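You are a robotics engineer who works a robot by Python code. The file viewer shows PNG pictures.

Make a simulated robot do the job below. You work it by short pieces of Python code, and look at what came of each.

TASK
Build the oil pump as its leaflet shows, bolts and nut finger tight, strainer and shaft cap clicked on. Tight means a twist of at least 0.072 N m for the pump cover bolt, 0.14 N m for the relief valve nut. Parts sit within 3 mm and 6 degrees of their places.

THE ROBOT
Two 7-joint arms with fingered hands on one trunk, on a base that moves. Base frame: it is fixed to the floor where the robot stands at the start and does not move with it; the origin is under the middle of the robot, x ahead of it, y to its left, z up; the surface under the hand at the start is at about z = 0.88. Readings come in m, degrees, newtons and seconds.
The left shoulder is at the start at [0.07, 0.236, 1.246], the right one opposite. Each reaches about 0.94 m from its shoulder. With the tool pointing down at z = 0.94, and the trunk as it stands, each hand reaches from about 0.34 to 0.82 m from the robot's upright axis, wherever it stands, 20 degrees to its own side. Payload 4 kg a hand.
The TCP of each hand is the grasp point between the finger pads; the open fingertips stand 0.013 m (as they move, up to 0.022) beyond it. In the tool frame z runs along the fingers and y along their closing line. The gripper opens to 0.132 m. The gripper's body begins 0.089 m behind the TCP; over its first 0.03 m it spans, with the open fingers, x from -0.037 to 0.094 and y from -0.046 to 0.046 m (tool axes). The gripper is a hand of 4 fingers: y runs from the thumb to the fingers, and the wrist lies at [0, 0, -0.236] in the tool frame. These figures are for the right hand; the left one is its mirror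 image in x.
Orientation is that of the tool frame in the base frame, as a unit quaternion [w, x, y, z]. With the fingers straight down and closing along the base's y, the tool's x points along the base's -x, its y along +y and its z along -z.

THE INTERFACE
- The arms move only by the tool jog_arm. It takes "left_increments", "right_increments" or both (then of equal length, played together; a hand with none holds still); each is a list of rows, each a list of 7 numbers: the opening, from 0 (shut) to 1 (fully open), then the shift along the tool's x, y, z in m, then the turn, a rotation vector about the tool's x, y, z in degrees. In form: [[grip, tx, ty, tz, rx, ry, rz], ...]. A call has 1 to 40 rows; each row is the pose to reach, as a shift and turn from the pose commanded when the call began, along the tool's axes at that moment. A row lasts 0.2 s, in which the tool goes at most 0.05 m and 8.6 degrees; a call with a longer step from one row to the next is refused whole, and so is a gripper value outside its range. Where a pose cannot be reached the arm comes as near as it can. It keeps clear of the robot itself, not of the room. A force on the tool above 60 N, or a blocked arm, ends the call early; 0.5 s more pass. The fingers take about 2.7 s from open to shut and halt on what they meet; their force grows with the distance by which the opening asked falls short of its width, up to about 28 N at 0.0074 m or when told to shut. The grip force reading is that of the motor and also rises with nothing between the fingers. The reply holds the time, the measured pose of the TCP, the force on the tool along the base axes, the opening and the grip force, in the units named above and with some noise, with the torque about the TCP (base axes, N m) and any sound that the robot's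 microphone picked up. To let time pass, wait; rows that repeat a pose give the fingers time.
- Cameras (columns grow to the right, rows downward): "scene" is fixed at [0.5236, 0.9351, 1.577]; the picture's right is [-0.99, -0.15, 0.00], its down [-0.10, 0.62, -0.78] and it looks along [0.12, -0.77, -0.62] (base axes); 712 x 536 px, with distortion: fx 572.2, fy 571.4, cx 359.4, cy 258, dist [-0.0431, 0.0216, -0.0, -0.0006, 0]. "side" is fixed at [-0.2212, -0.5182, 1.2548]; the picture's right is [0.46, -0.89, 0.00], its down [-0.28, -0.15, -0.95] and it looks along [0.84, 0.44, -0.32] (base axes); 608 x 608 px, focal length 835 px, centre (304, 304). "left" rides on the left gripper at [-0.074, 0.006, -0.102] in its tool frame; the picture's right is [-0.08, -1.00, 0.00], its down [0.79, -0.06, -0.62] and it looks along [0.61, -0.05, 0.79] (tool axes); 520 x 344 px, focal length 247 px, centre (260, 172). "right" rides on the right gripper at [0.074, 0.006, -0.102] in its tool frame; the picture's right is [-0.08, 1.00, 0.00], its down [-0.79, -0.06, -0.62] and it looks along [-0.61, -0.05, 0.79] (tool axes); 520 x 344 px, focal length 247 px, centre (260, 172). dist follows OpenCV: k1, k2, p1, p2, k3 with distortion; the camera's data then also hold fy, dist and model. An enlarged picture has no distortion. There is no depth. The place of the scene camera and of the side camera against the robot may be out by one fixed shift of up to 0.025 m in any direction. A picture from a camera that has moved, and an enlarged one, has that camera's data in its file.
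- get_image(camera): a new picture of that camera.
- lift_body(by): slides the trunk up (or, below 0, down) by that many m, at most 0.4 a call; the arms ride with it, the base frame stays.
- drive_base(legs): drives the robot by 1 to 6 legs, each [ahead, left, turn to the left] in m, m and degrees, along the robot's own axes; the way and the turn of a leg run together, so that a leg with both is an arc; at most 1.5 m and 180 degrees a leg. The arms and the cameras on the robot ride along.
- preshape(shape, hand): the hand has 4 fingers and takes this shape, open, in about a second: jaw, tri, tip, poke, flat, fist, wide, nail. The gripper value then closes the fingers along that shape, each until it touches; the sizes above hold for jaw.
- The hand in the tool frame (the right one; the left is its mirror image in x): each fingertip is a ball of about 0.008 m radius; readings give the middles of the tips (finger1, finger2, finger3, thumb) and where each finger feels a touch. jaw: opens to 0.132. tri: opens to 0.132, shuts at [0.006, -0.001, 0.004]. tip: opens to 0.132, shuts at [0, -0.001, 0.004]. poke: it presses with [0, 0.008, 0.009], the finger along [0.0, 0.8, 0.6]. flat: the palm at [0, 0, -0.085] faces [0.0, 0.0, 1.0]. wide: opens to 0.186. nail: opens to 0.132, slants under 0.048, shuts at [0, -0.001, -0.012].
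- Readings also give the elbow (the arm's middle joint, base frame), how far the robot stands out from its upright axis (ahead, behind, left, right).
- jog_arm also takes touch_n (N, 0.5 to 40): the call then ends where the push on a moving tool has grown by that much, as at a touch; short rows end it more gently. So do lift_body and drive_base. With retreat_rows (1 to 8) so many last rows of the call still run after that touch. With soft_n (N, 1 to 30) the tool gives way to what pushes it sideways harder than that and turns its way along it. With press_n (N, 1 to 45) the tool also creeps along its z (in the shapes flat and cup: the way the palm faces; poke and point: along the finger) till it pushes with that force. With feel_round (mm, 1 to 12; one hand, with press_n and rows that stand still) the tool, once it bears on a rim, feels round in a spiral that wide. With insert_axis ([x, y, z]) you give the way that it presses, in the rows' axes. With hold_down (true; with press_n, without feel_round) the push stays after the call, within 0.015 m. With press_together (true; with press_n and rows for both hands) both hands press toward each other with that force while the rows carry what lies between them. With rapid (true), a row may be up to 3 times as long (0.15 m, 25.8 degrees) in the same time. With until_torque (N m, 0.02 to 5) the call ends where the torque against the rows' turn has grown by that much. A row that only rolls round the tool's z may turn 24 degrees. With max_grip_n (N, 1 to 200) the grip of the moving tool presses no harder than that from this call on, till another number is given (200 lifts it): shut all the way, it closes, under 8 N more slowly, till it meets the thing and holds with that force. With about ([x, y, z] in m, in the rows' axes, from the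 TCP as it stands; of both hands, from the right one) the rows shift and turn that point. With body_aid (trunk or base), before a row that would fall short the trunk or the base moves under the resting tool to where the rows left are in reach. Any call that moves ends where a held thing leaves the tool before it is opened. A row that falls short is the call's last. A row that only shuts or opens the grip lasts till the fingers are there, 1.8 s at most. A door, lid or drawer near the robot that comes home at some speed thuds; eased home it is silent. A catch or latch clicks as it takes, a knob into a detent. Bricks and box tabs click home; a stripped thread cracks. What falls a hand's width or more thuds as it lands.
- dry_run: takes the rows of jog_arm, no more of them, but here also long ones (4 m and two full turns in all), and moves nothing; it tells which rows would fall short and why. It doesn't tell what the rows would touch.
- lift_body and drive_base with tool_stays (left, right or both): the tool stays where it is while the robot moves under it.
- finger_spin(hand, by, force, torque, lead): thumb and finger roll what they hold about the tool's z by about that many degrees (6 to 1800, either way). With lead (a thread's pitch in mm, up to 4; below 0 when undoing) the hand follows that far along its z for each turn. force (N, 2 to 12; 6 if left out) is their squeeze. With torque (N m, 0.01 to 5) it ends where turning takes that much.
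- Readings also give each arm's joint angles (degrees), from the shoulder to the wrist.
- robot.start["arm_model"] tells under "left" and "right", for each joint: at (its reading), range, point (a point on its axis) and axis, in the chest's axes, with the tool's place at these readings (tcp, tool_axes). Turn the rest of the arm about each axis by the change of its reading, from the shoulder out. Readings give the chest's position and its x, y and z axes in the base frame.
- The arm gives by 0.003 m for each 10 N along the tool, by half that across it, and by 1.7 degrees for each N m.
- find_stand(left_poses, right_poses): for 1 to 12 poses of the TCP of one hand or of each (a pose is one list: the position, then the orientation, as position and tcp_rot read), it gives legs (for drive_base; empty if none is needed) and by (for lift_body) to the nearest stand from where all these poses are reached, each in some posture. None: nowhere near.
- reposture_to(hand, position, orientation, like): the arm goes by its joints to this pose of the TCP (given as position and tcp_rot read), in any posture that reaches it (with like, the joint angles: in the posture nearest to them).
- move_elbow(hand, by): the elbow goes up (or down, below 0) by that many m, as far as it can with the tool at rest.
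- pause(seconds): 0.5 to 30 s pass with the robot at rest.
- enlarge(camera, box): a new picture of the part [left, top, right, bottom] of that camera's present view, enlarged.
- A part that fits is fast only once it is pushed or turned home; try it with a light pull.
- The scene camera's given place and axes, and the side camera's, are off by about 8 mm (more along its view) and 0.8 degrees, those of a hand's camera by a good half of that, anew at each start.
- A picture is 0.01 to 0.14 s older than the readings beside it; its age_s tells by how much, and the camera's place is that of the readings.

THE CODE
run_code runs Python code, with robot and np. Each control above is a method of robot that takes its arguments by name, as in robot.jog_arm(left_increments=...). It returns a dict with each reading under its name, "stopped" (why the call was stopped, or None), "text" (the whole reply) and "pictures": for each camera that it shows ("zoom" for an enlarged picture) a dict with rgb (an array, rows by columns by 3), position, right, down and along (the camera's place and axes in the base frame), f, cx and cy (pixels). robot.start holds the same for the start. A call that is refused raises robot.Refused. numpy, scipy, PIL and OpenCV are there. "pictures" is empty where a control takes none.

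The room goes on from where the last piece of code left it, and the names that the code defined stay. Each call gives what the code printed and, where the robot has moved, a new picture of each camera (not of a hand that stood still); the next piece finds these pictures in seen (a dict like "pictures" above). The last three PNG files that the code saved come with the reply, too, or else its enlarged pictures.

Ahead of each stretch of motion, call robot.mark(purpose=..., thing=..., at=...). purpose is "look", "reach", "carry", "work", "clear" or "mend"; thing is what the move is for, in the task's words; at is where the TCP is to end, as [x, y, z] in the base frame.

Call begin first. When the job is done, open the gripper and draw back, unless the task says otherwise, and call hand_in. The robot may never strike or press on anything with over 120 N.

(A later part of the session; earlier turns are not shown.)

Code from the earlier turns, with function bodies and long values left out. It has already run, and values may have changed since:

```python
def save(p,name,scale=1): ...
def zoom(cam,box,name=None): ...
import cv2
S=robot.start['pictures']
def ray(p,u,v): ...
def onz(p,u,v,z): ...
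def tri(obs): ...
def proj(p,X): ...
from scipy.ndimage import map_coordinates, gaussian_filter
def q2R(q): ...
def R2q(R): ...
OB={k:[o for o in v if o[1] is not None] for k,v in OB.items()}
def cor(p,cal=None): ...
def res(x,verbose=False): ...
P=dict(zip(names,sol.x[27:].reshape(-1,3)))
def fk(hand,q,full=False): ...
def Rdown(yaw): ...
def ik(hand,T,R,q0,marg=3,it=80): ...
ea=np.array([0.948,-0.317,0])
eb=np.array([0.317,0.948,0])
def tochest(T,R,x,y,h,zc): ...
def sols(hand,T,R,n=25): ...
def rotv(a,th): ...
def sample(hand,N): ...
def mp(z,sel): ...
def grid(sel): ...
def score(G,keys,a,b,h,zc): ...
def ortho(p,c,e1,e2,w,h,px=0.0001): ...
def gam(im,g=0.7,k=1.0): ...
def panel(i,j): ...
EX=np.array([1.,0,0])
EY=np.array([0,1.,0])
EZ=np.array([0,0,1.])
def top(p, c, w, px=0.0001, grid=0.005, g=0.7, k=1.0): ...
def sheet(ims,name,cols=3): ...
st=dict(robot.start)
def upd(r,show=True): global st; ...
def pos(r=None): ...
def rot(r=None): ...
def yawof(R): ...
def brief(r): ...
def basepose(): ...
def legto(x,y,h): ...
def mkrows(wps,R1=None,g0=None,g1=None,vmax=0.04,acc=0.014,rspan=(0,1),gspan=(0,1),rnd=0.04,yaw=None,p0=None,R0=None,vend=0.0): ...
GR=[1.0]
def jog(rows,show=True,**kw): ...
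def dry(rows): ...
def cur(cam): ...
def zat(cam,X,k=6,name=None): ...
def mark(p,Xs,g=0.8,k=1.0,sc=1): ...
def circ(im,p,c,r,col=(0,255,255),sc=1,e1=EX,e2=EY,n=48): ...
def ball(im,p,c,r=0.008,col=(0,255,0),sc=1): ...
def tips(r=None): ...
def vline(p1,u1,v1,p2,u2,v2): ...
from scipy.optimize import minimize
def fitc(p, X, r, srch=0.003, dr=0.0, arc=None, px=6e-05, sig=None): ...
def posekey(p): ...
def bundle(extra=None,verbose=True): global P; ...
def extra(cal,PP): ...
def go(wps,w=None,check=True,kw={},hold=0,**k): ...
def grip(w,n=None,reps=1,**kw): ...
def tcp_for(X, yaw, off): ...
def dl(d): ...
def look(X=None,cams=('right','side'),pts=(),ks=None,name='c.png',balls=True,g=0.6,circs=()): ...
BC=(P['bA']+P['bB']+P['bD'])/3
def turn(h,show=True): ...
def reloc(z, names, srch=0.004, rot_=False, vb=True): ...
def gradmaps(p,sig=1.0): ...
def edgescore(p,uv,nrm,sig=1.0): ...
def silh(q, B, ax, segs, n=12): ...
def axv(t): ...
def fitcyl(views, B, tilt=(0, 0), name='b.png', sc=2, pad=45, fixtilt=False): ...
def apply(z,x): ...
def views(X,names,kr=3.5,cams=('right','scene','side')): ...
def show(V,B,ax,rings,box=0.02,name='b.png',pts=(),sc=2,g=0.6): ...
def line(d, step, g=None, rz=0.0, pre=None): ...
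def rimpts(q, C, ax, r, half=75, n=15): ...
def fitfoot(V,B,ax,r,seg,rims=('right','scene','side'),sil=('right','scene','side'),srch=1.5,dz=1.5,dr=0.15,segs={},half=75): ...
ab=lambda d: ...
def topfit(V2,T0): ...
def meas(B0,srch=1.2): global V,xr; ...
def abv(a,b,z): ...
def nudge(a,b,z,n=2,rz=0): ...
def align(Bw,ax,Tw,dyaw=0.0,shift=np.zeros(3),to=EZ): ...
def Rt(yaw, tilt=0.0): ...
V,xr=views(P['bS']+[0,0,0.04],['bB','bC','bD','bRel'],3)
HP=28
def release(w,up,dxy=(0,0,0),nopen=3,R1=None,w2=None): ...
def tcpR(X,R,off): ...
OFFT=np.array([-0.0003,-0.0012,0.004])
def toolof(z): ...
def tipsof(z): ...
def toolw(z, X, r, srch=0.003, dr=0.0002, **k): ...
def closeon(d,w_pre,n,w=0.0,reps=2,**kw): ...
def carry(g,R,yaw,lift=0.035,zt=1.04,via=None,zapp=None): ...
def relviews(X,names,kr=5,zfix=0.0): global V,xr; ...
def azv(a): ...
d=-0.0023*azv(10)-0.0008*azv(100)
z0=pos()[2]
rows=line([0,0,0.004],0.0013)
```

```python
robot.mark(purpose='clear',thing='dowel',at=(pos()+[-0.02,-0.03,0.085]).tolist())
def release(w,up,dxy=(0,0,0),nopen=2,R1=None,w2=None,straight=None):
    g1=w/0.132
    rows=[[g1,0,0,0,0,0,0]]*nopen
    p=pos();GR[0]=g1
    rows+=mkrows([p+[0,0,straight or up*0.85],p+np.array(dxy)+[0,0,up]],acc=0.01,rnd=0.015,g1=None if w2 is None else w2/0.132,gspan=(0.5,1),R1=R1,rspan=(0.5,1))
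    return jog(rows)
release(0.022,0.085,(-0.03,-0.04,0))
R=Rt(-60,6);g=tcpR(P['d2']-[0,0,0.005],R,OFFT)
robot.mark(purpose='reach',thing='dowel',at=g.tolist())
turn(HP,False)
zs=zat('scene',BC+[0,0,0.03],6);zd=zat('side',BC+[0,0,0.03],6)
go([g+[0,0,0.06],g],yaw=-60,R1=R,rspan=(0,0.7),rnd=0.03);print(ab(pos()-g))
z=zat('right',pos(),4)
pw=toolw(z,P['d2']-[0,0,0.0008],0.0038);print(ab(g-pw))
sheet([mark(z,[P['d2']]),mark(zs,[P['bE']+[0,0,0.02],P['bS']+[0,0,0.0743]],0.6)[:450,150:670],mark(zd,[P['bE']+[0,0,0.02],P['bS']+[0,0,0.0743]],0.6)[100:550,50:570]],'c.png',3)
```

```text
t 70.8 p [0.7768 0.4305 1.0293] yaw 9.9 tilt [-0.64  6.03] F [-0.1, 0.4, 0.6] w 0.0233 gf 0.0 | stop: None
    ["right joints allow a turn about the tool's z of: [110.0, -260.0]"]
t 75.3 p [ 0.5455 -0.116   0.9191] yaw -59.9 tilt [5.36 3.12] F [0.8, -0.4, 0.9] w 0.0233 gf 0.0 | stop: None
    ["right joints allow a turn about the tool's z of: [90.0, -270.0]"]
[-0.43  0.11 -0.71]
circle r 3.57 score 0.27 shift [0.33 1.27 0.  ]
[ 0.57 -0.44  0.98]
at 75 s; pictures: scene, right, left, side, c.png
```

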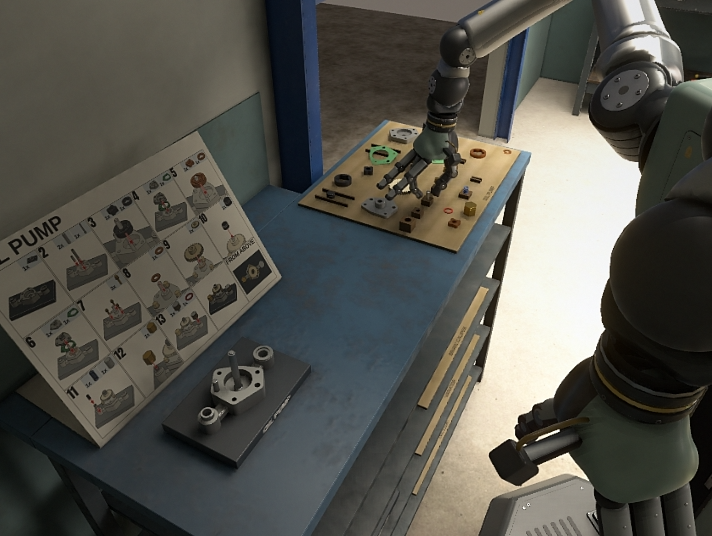

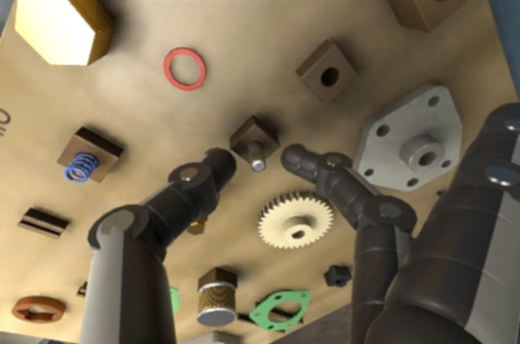

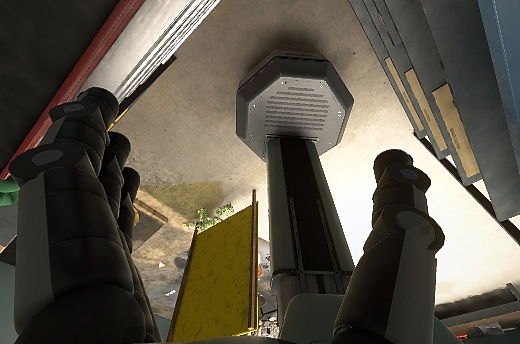

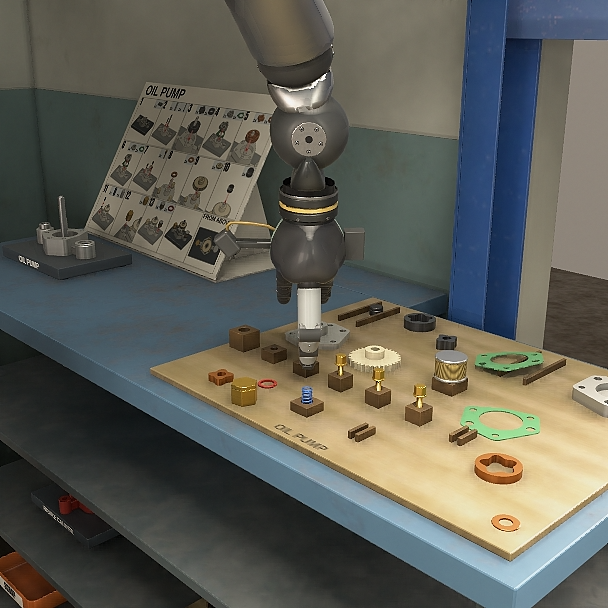

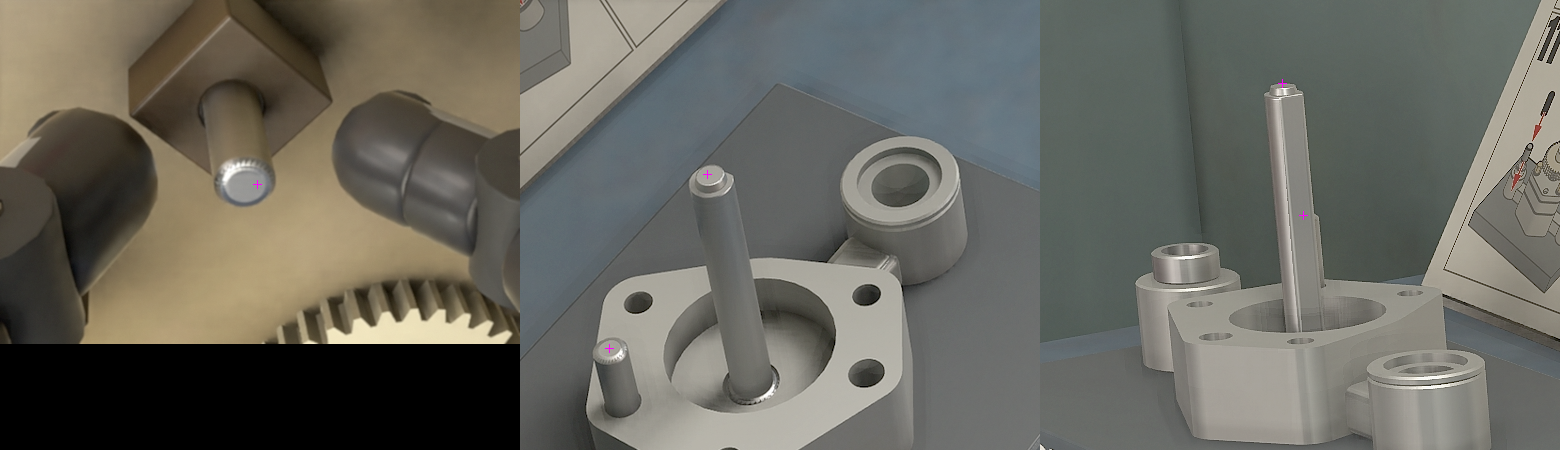

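```python
r=closeon(g-pw,0.015,22);print(r['right_fingertips'])
assert 0.003<r['right_grip_width']<0.008
R=Rt(-25,6);g=tcpR(P['bC']+[0,0,0.005+0.027],R,OFFT)-[0.001,0,0]
robot.mark(purpose='carry',thing='dowel',at=(g-[0,0,0.017]).tolist())
carry(g,R,-25);print(ab(pos()-g))
relviews(P['bC']+[0,0,0.015],['bA','bB','bD','bRel'])
Bf,rr=fitfoot(V,P['bC']+[0,0,0.005],EZ,0.0039,(0.001,0.010),srch=2.5,dz=2,dr=0.03);print(ab(Bf-P['bC']),rr)
show(V,Bf,EZ,((0,rr),(.031,rr)),0.012,pts=[P['bC']])
```

```text
t 77.8 p [ 0.546  -0.1177  0.9201] yaw -59.9 tilt [5.36 3.12] F [-0.9, 0.6, 0.7] w 0.0077 gf 22.6 | stop: None
    ['left_mean force: [0.0, -0.09, -0.04]', 'right_mean force: [0.33, -0.28, -0.11]', 'right_touch: [-, [0.0007, 0.0031, 0.0032], -, [0.0009, -0.0052, 0.0024]]', "right joints allow a turn about the tool's z of: [90.0, -270.0]"]
[[0.0227, 0.0859, 0.0001], [0.0004, 0.0074, 0.0032], [-0.0233, 0.0867, -0.0009], [0.0005, -0.0107, 0.0016]]
t 80.5 p [ 0.5334 -0.107   1.0396] yaw -59.9 tilt [5.36 3.12] F [-0.6, 0.7, -0.1] w 0.0064 gf 14.2 | stop: None
    ['right_touch: [-, [0.0025, 0.0032, 0.003], -, [0.0018, -0.005, 0.0026]]', "right joints allow a turn about the tool's z of: [80.0, -260.0]"]
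t 86.0 p [0.7554 0.4526 0.9653] yaw -25.0 tilt [2.63 5.51] F [0.1, -0.8, 0.2] w 0.0055 gf 9.5 | stop: None
    ['right_touch: [-, [0.002, 0.0013, 0.0043], -, [0.002, -0.0045, 0.0029]]', "right joints allow a turn about the tool's z of: [60.0, -300.0]"]
[0.75 0.83 2.96]
reloc shift mm [ 1.08 -0.42 -0.31] rot [-0.   -0.01  0.11] res px 2.7
[-2.34  2.67  8.54] 0.003915248837634534
at 86 s; pictures: scene, right, left, side, b.png
```

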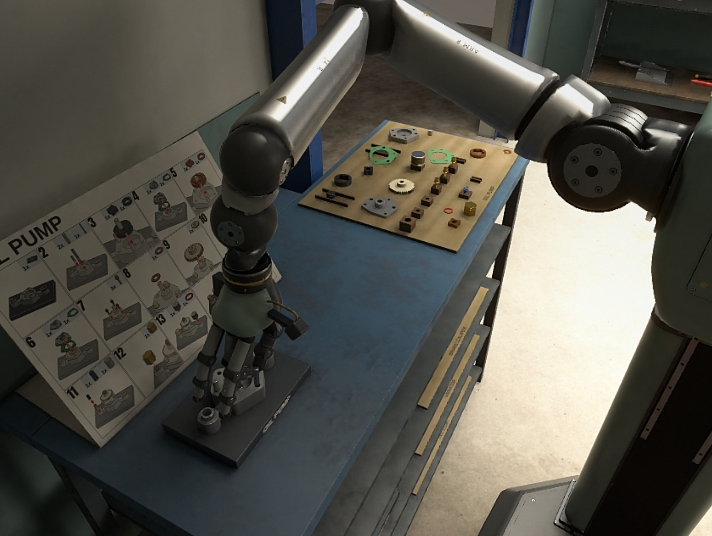

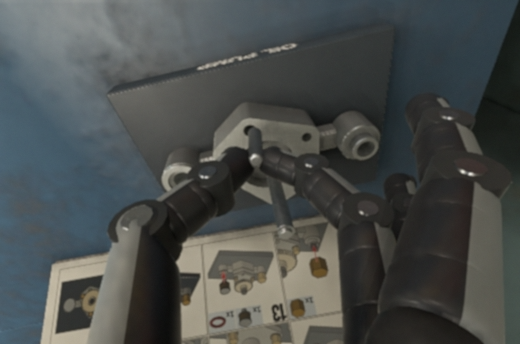

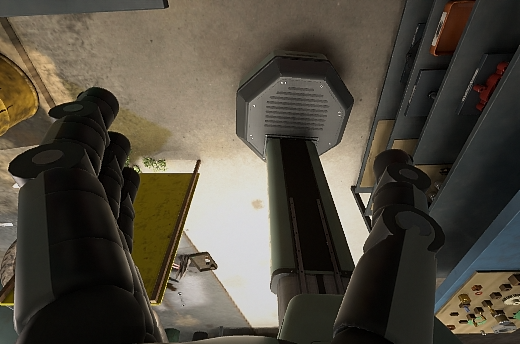

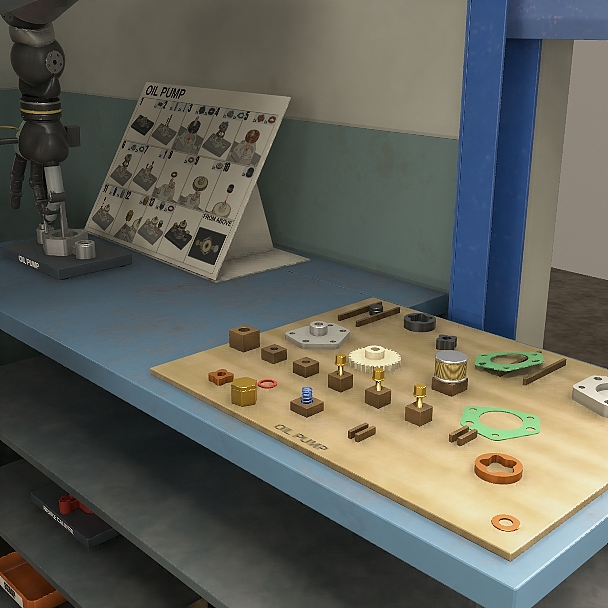

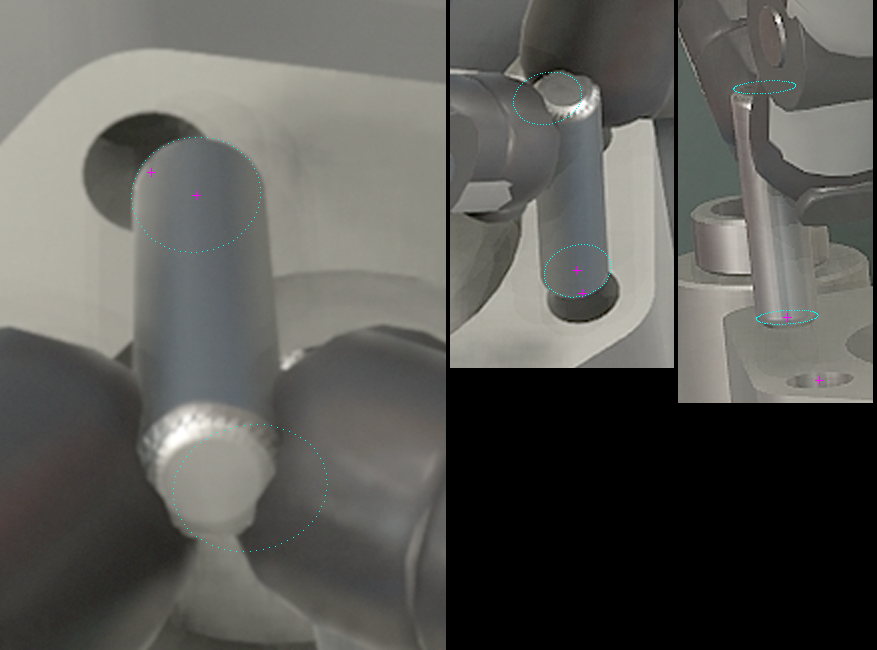

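```python
z0=pos()[2]
r=jog(line([0,0,-0.009],0.0012,pre=abv(2.4,-2.4,-4)),touch_n=2.5);print(pos()[2]-z0)
relviews(P['bC']+[0,0,0.012],['bB','bD','bRel'])
show(V,P['bC'],EZ,((0,.0039),(.026,.0039)),0.012,sc=1.5)
```

```text
t 88.3 p [0.756  0.45   0.9507] yaw -25.0 tilt [2.6 5.4] F [-0.4, -0.4, -0.1] w 0.0055 gf 10.1 | stop: None
    ['right_touch: [-, [0.0019, 0.002, 0.0026], -, [0.0015, -0.0056, 0.004]]', "right joints allow a turn about the tool's z of: [60.0, -300.0]"]
-0.014600000000000057
reloc shift mm [-1.79  0.26  1.49] rot [-0.   -0.01 -0.06] res px 1.6
at 88 s; pictures: scene, right, side, b.png
```

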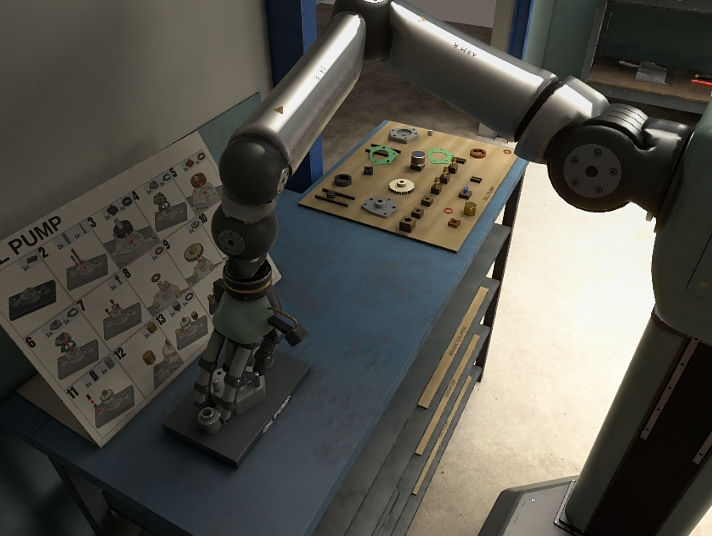

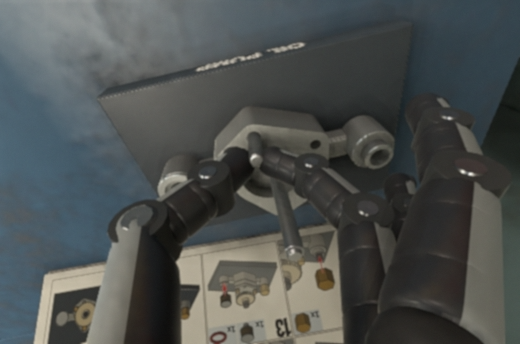

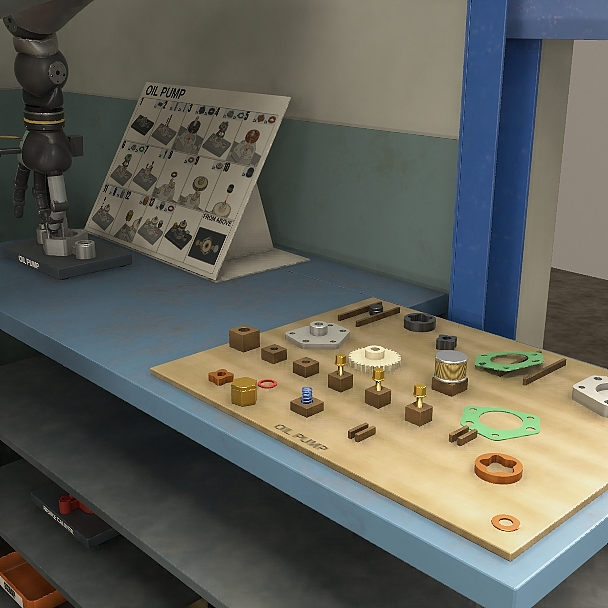

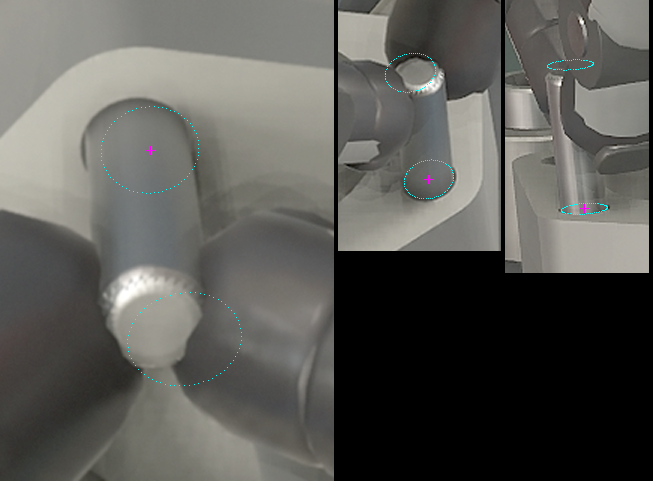

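```python
robot.mark(purpose='work',thing='dowel',at=(pos()-[0,0,0.005]).tolist())
z0=pos()[2]
r=jog(line([0,0,-0.012],0.0015,pre=abv(0.5,1.2,0)),touch_n=7);print(pos()[2]-z0)
robot.mark(purpose='clear',thing='dowel',at=(pos()+[-0.04,-0.04,0.08]).tolist())
release(0.024,0.08,(-0.04,-0.04,0))
print(P['bout'],P['bin'],P['cap'])
robot.mark(purpose='reach',thing='outer rotor',at=(P['bout']+[0,0,0.0]).tolist())
turn(HP,False)
upd(robot.preshape(shape='nail',hand='right'));GR[0]=st['right_grip_width']/0.132;print(st['right_fingertips'])
zs=zat('scene',BC+[0,0,0.03],6);zd=zat('side',BC+[0,0,0.03],6)
R=Rt(-1.3,0);g=P['bout']+[0,0,0.04]
go([g+[-0.01,0.02,0.04],g],w=0.048,yaw=-1.3,R1=R,rspan=(0,0.8),rnd=0.03);print(ab(pos()-g),st['right_fingertips'])
sheet([mark(zs,[P['bC']+[0,0,0.02],P['bS']+[0,0,0.0743]],0.6)[50:500,150:670],mark(zd,[P['bC']+[0,0,0.02],P['bS']+[0,0,0.0743]],0.6)[100:550,50:570]],'b.png',3)
L_=look(X=pos()-[0,0,0.015],ks={'right':2})
```

```text
t 90.8 p [0.7609 0.4494 0.9432] yaw -25.2 tilt [2.81 5.24] F [7.1, -3.2, -1.2] w 0.003 gf 22.5 | stop: stopped in row 10 (right hand): the force on the tool changed by as much as was asked; the commanded pose now lies on the row's line, as far along as the tool got
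    ["right joints allow a turn about the tool's z of: [60.0, -300.0]", "stopped in row 10 (right hand): the force on the tool changed by as much as was asked; the commanded pose now lies on the row's line, as far along as the tool got"]
-0.007499999999999951
t 95.0 p [0.7173 0.4115 1.0237] yaw -25.2 tilt [2.73 5.37] F [0.2, 0.8, -0.2] w 0.0241 gf 0.1 | stop: None
    ["right joints allow a turn about the tool's z of: [60.0, -290.0]"]
[ 0.7424 -0.1769  0.9005] [ 0.691  -0.2291  0.9003] [ 0.7586 -0.1108  0.9004]
t 98.3 p [0.6355 0.0136 1.0244] yaw -62.4 tilt [5.25 2.71] F [0.3, 0.2, 0.3] w 0.124 gf 0.0 | stop: None
[[0.0227, 0.1026, -0.0129], [0.0006, 0.0721, 0.0064], [-0.023, 0.1028, -0.0122], [0.0002, -0.0718, 0.0051]]
t 101.3 p [ 0.7421 -0.1755  0.9402] yaw -1.1 tilt [0.12 0.11] F [0.6, -0.2, 0.1] w 0.0517 gf 5.9 | stop: None
    ["right joints allow a turn about the tool's z of: [170.0, -270.0]"]
[-0.67  1.22 -0.28] [[0.022, 0.0984, -0.0082], [0.0002, 0.0324, -0.0105], [-0.0229, 0.1001, -0.0104], [-0.0001, -0.0359, -0.0099]]
at 101 s; pictures: scene, right, left, side, b.png, c.png
```

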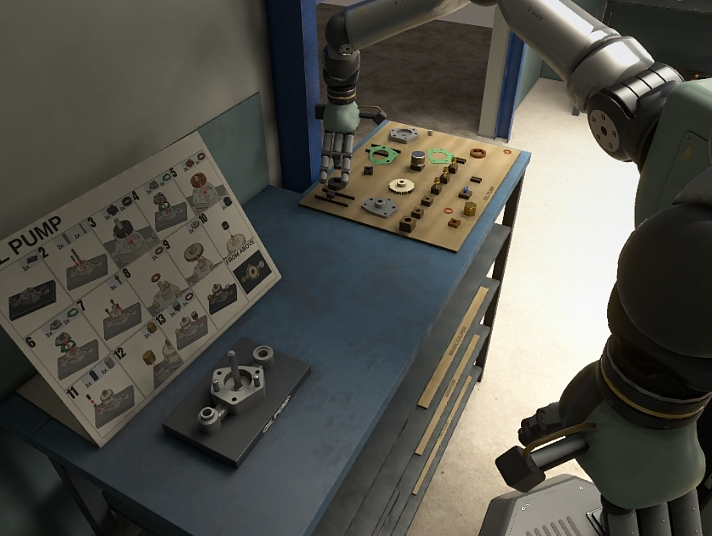

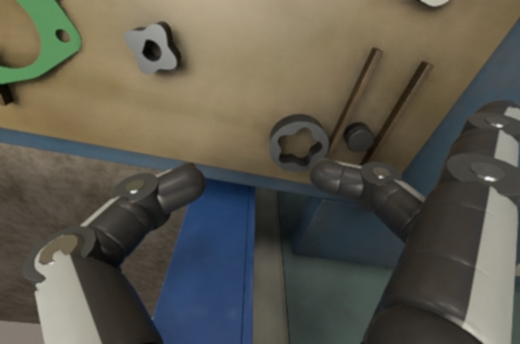

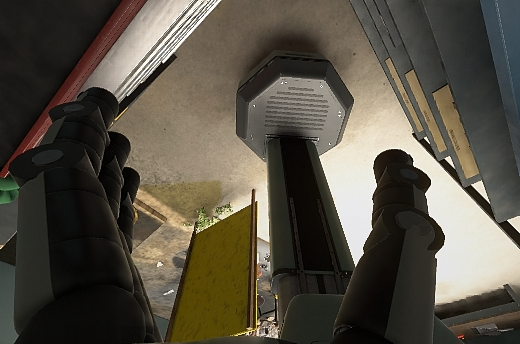

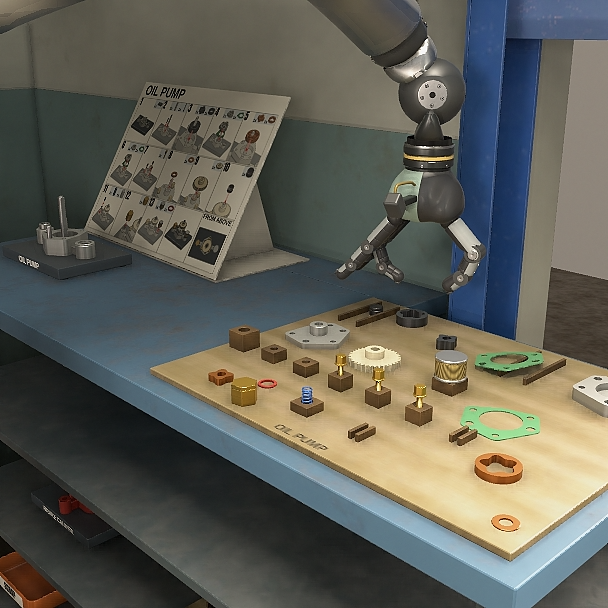

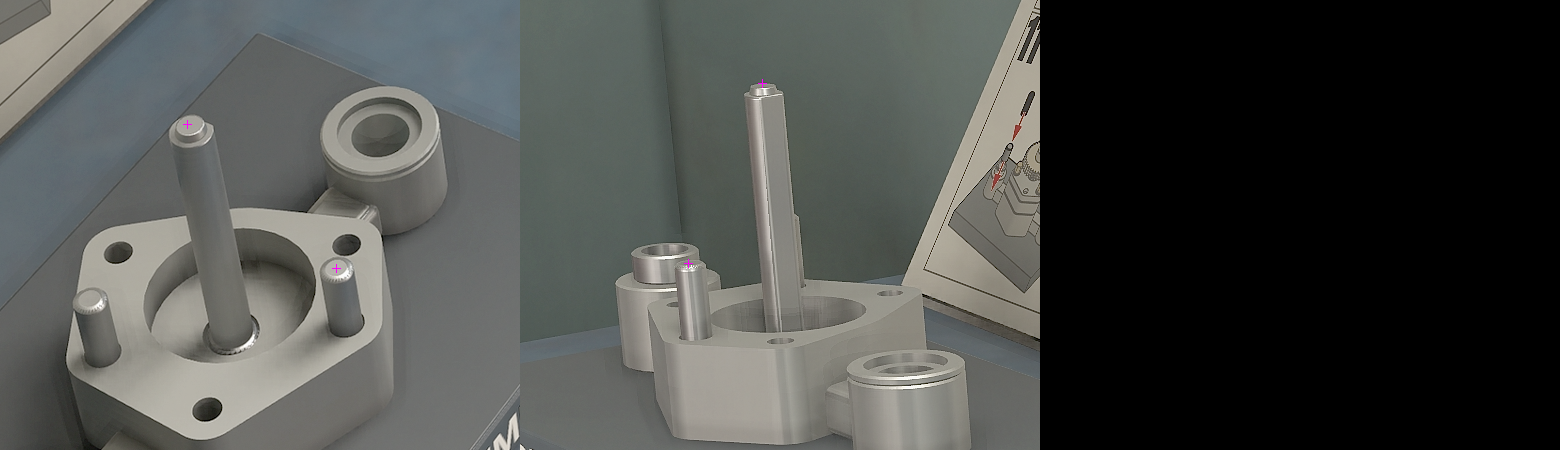

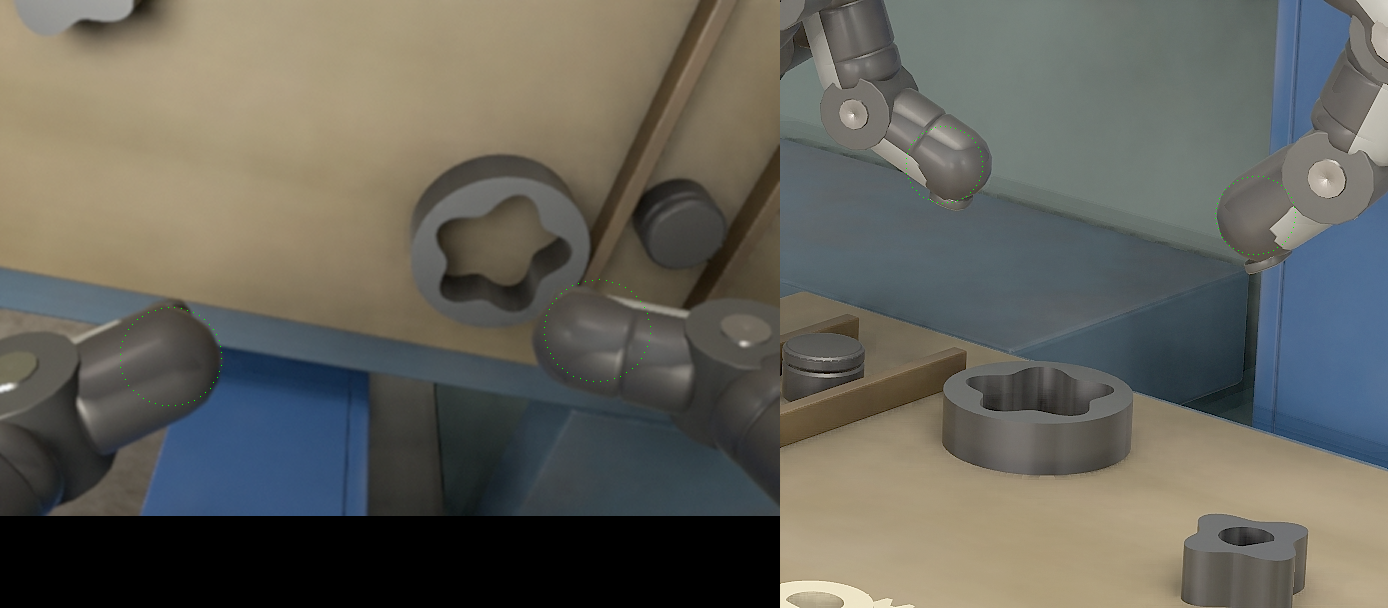

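```python
zs_=L_['side'];c0=onz(cor(zs_),1037-780,389,0.9005);print(c0)
c1,r1,s1=fitc(zs_,c0,0.02,0.004,0.0002);print(c1,r1)
zr_=zat('right',c1,4);c2,r2,s2=fitc(zr_,c1,0.02,0.004,0.0002);print(c2,r2)
zc_=zat('scene',c1,6)
def lobes(p,c,rmin,rmax,n,px=0.0001,sign=1):
    # phase (deg) of an n-lobed outline between rmin and rmax, by edge search
    w=2*rmax+0.004;im=np.log(ortho(p,c,EX,EY,w,w,px).astype(np.float32)+12);c0=w/2/px
    gx=np.stack([gaussian_filter(im[...,k],2,order=(0,1)) for k in range(3)],-1);gy=np.stack([gaussian_filter(im[...,k],2,order=(1,0)) for k in range(3)],-1)
    t=np.radians(np.arange(0,360,2.));best=[]
    def sc(x):
        ph,dx,dy,rm,am,a2=x;u=n*(t-np.radians(ph));r=(rm+am*np.cos(u)+a2*np.cos(2*u))*1e-3
        X=dx*1e-3+r*np.cos(t);Y=dy*1e-3+r*np.sin(t);tx=np.gradient(X);ty=np.gradient(Y);L=np.hypot(tx,ty);nx,ny=ty/L,-tx/L
        uu=(c0+X/px).astype(np.float32)[None];vv=(c0-Y/px).astype(np.float32)[None]
        g=cv2.remap(gx,uu,vv,1)[0]*nx[:,None]-cv2.remap(gy,uu,vv,1)[0]*ny[:,None]
        return -np.sqrt(np.linalg.norm(g,axis=-1)).mean()
    rm,am=(rmin+rmax)*500,(rmax-rmin)*500
    cand=[np.array([ph,dx,dy,rm,am,0]) for ph in np.arange(0,360/n,3.) for dx in(-.6,0,.6) for dy in(-.6,0,.6)];cand.sort(key=sc)
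    s=min((minimize(sc,x,method='Nelder-Mead',options=dict(initial_simplex=x+np.vstack([np.zeros(6),np.diag([1,.2,.2,.1,.1,.1])]))) for x in cand[:3]),key=lambda s:s.fun)
    return s.x,-s.fun
print(lobes(zr_,c2,0.0118,0.0165,5),lobes(zs_,c1,0.0118,0.0165,5))
print('a,b',c1@ea,c1@eb)
sheet([top(zr_,c2,0.09,0.0002,g=0.6),top(zs_,c1,0.09,0.0002,g=0.6)],'b.png',2)
```

```text
[ 0.7538 -0.1619  0.9005]
[ 0.7523 -0.1627  0.9005] 0.020125000000000004
[ 0.7519 -0.1593  0.9005] 0.019975000000000003
(array([28.9401, -0.6743, -0.2325, 13.9652,  1.3845,  0.5571]), np.float64(0.16218311879255942)) (array([15.9574,  0.0443, -0.0178, 14.2192,  2.1944, -0.024 ]), np.float64(0.4478721975497136))
a,b 0.7647883453340286 0.08422666754466848
at 101 s; pictures: b.png
```

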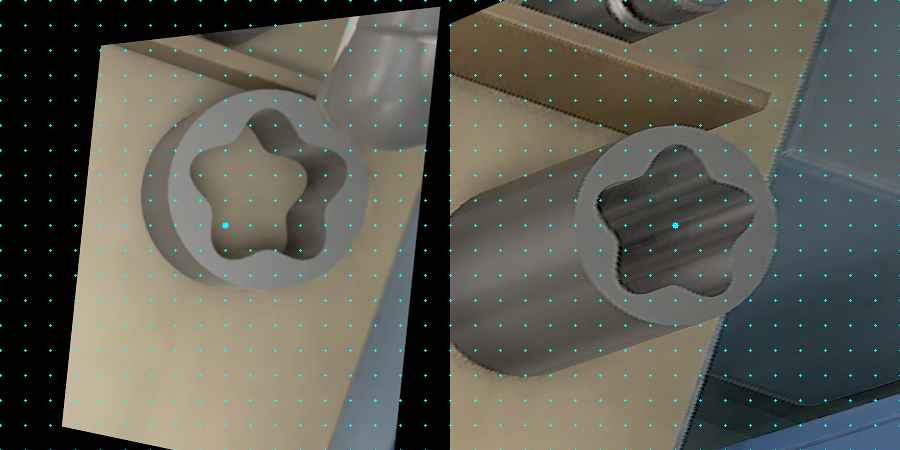

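```python
r=upd(robot.pause(seconds=1.0))
cg=np.array([0.7606,-0.1521,0.9005])
zs_=zat('side',cg,6);zr_=zat('right',cg,4)
for z in(zs_,zr_):
    c,r1,s1=fitc(z,cg,0.02,0.006,0.0001);print(c,r1,s1,c@ea,c@eb,lobes(z,c,0.012,0.0164,5))
sheet([top(zr_,cg,0.09,0.0002,g=0.6),top(zs_,cg,0.09,0.0002,g=0.6),gam(zs_['rgb'])[80:530,80:530]],'b.png',3)
```

```text
t 102.3 p [ 0.742  -0.1754  0.9401] yaw -1.3 tilt [0.23 0.11] F [0.3, 0.3, -0.5] w 0.049 gf 0.1 | stop: None
    ['left_mean force: [0.11, 0.18, -0.22]', 'right_mean force: [0.16, 0.08, -0.17]']
[ 0.7596 -0.1523  0.9005] 0.020100000000000003 0.2527904945423396 0.76836722 0.09645072000000002 (array([17.9491,  0.0521,  0.0024, 14.186 ,  2.1793, -0.0057]), np.float64(0.44204431730298743))
[ 0.7605 -0.1521  0.9005] 0.020100000000000003 0.2502692856128234 0.76917604 0.09686874000000004 (array([17.835 ,  0.0377, -0.0277, 14.1476,  2.1662, -0.0065]), np.float64(0.4021163200638572))
at 102 s; pictures: scene, side, b.png
```

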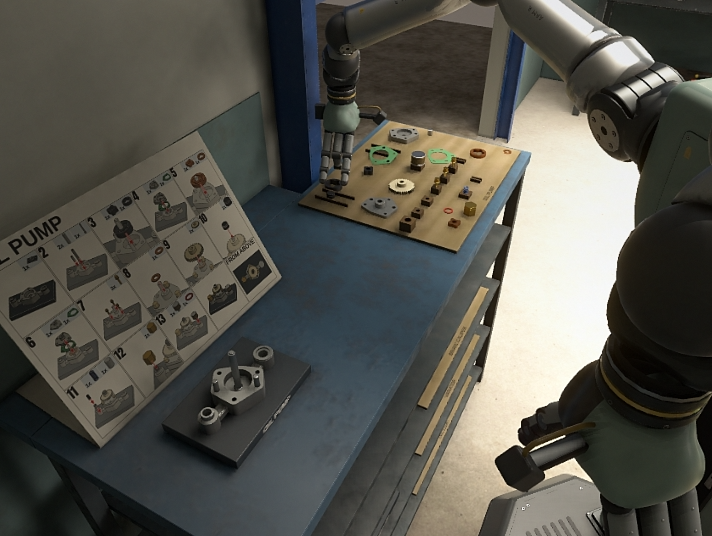

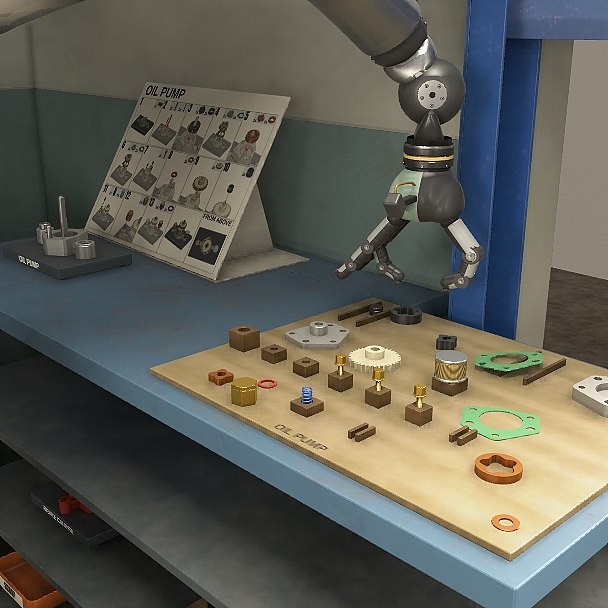

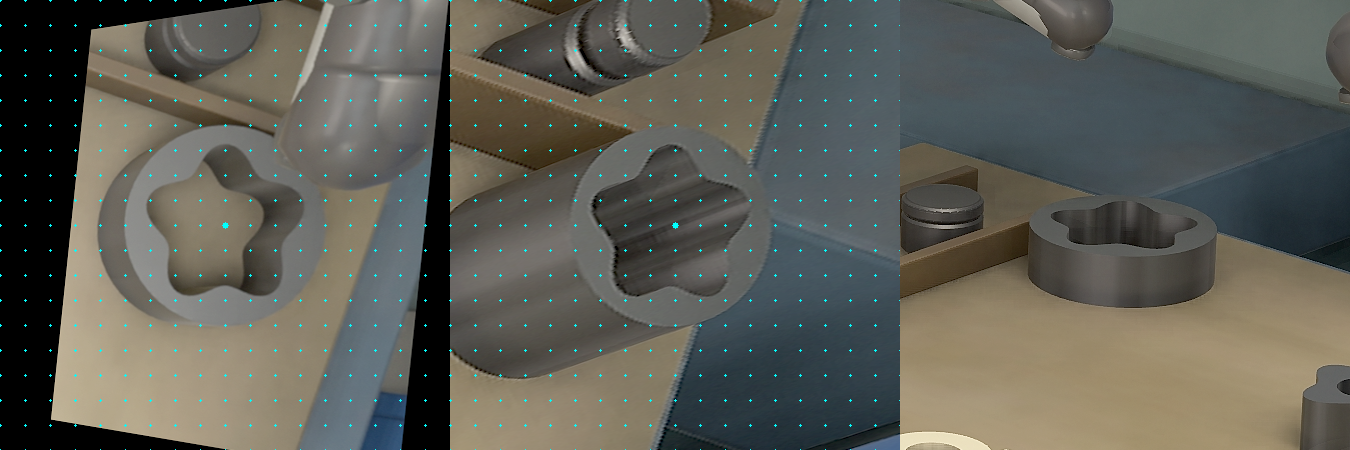

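```python
P['bout']=np.array([0.7600,-0.1522,0.9005]);OB.pop('bout')
OFFW=np.array([-0.0002,-0.001,0.0046])
R=Rt(71.2,1.5);g=tcpR(P['bout']-[0,0,0.0005],R,OFFW)
robot.mark(purpose='reach',thing='outer rotor',at=g.tolist())
upd(robot.preshape(shape='tip',hand='right'),False);GR[0]=1.0
go([g+[-0.005,0,0.036],g+[0,0,0.022]],w=0.052,yaw=71.2,R1=R,rspan=(0.12,0.95),gspan=(0,0.25),acc=0.004,vmax=0.006,rnd=0.01)
z=zat('right',P['bout'],2.5)
pw=toolw(z,P['bout'],0.0201,0.005,0.0001);print(ab(g-pw),st['right_fingertips'])
go([pos()+(g-pw)+[0,0,0.01],pos()+(g-pw)],acc=0.005)
L_=look(X=P['bout'],circs=[(P['bout'],0.02)],ks={'right':2.2})
```

```text
t 106.1 p [ 0.7595 -0.153   0.9267] yaw 71.2 tilt [-1.69  0.2 ] F [-0.7, 0.0, -0.4] w 0.0528 gf 0.0 | stop: None
    ["right joints allow a turn about the tool's z of: [240.0, -200.0]"]
circle r 20.20 score 0.27 shift [-0.85 -2.5   0.  ]
[ -0.02   2.71 -20.65] [[0.0228, 0.0993, -0.0102], [0.0006, 0.0345, 0.0043], [-0.023, 0.1015, -0.012], [0.0, -0.0366, 0.0029]]
t 107.4 p [ 0.7601 -0.1496  0.9064] yaw 71.1 tilt [-1.85  0.23] F [-1.0, 0.1, -1.2] w 0.0528 gf 0.0 | stop: None
    ["right joints allow a turn about the tool's z of: [240.0, -190.0]"]
at 107 s; pictures: scene, right, side, c.png
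```

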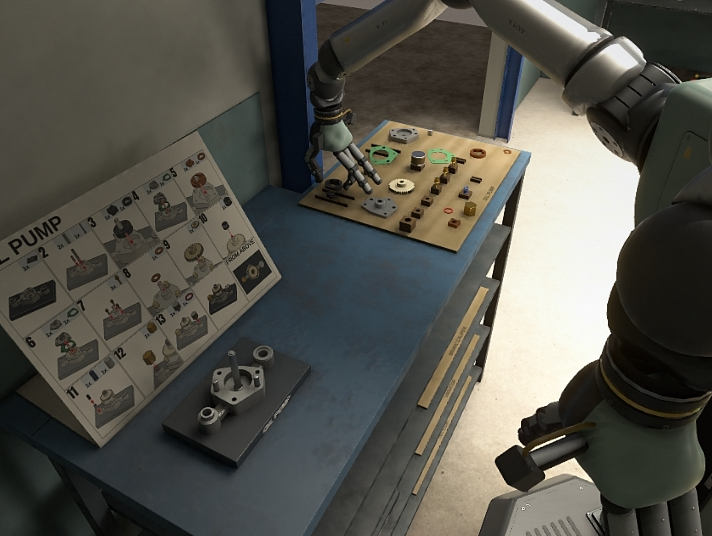

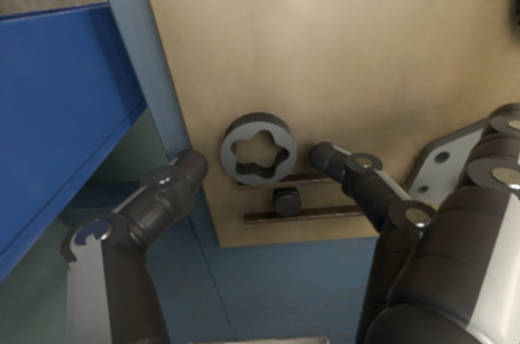

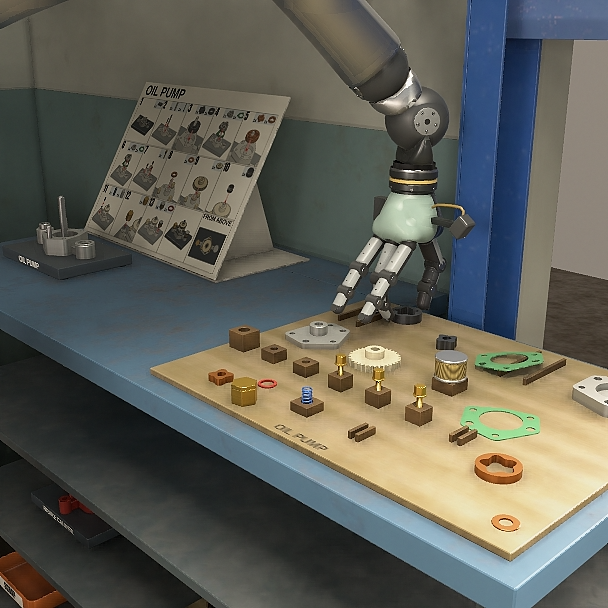

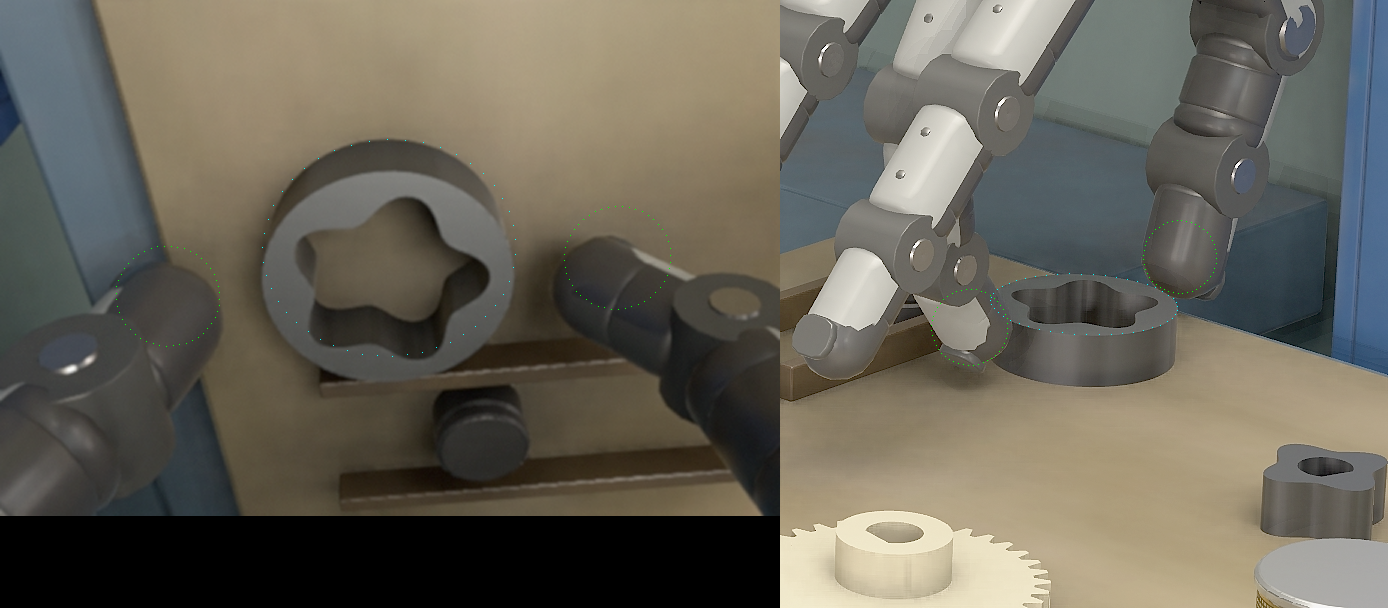

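```python
for zz in(z,L_['right']):
    p_,R_=toolof(zz);print(p_,zz['st']['right_position'],yawof(R_),np.degrees(R_[:2,2]),zz.get('age_s'))
r=upd(robot.pause(seconds=0.5))
z=zat('right',P['bout'],2.5);p_,R_=toolof(z);print(p_,yawof(R_),np.degrees(R_[:2,2]))
z=cur('right');p_,R_=toolof(z);print(p_,yawof(R_),np.degrees(R_[:2,2]))
print(g)
```

```text
[ 0.7599 -0.1526  0.9238] [0.7595, -0.153, 0.9267] 71.0700875774487 [-1.63    0.2047] 0.043
[ 0.7617 -0.1474  0.9071] [0.7601, -0.1496, 0.9064] 71.1149592289124 [-1.6913  0.309 ] 0.031
t 107.9 p [ 0.7602 -0.1495  0.9066] yaw 71.0 tilt [-1.66  0.36] F [-0.3, 0.1, -0.6] w 0.0528 gf 0.1 | stop: None
    ['left_mean force: [-0.12, 0.25, 0.01]', 'right_mean force: [-0.17, 0.13, -0.06]']
[ 0.7619 -0.1473  0.9074] 71.11541586622951 [-1.6567  0.3107]
[ 0.7619 -0.1473  0.9074] 71.11541586622951 [-1.6567  0.3107]
[ 0.7591 -0.1521  0.9046]
at 108 s; pictures: scene, side, 324_zoom.png
```

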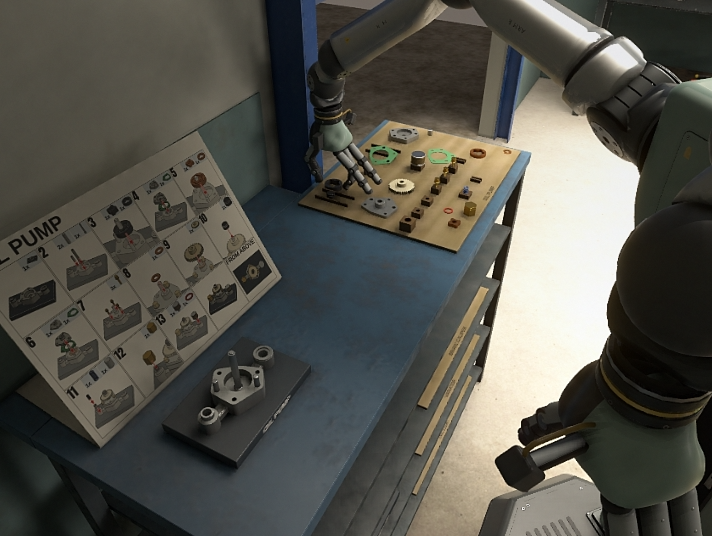

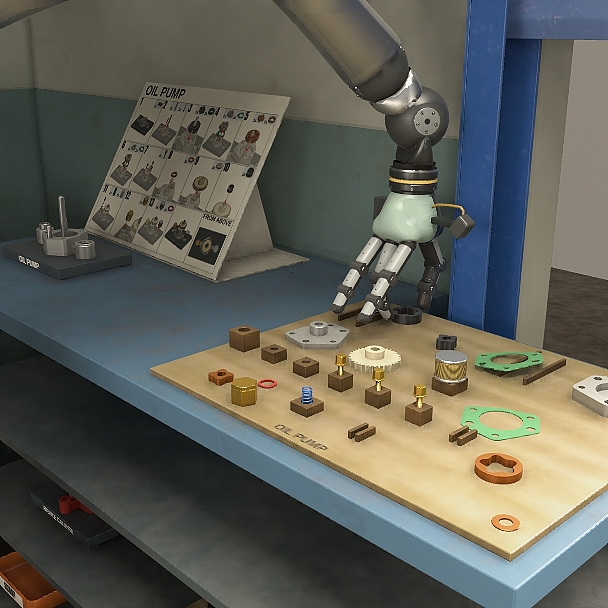

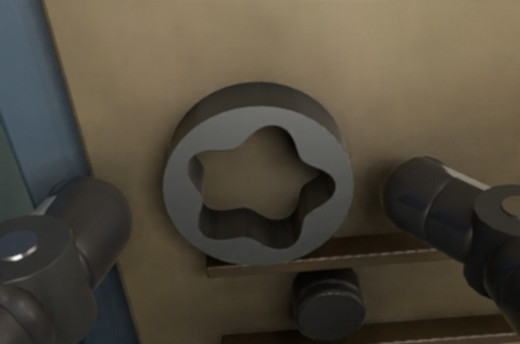

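```python
def zat(cam,X,k=6,name=None):
    if cam in('scene','side'): p=S[cam]
    else: p=asread(cur(cam))
    u,v=proj(cor(p),X);Hh,W=p['rgb'].shape[:2]
    w=W/k/2;h=Hh/k/2
    u=min(max(u,w),W-w);v=min(max(v,h),Hh-h)
    z=robot.enlarge(camera=cam,box=[float(u-w),float(v-h),float(u+w),float(v+h)])['pictures']['zoom'];z['cam']=cam
    z['st']={a:b for a,b in st.items() if a not in('pictures','text')}
    if cam=='right': z=asread(z)
    if name: save(z,name)
    return z
def asread(z):
    # put the hand camera where the arm's reading says (mostly): the picture's own place is noisier
    p_,R_=toolof(z);z=dict(z);z['position']=np.array(z['position'])+0.8*(pos()-p_);return z
r=closeon(abv(-0.3,-1.5,-1.9),0.045,10,w=0.032,reps=3);print(r['right_fingertips'])
L_=look(X=P['bout'],circs=[(P['bout'],0.02)],ks={'right':2.2},name='a.png')
ph0=lobes(L_['side'],fitc(L_['side'],P['bout'],0.0201,0.003)[0],0.012,0.0164,5);print(ph0)
```

```text
t 110.0 p [ 0.7588 -0.1508  0.9036] yaw 71.0 tilt [-1.66  0.36] F [-0.2, 0.3, -0.4] w 0.0355 gf 10.1 | stop: None
    ['left_mean force: [0.16, -0.13, 0.16]', 'right_mean force: [-0.17, 0.08, -0.1]', 'right_touch: [-, [0.0001, 0.018, 0.0045], -, [-0.0001, -0.0211, 0.0046]]', "right joints allow a turn about the tool's z of: [240.0, -190.0]"]
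[[0.0227, 0.091, -0.0012], [-0.0002, 0.0238, 0.0053], [-0.0235, 0.094, -0.0045], [0.0002, -0.0289, 0.0029]]
(array([17.6191,  0.0744,  0.0098, 14.1638,  2.1762, -0.0029]), np.float64(0.38294687960461926))
at 110 s; pictures: scene, right, side, a.png
```

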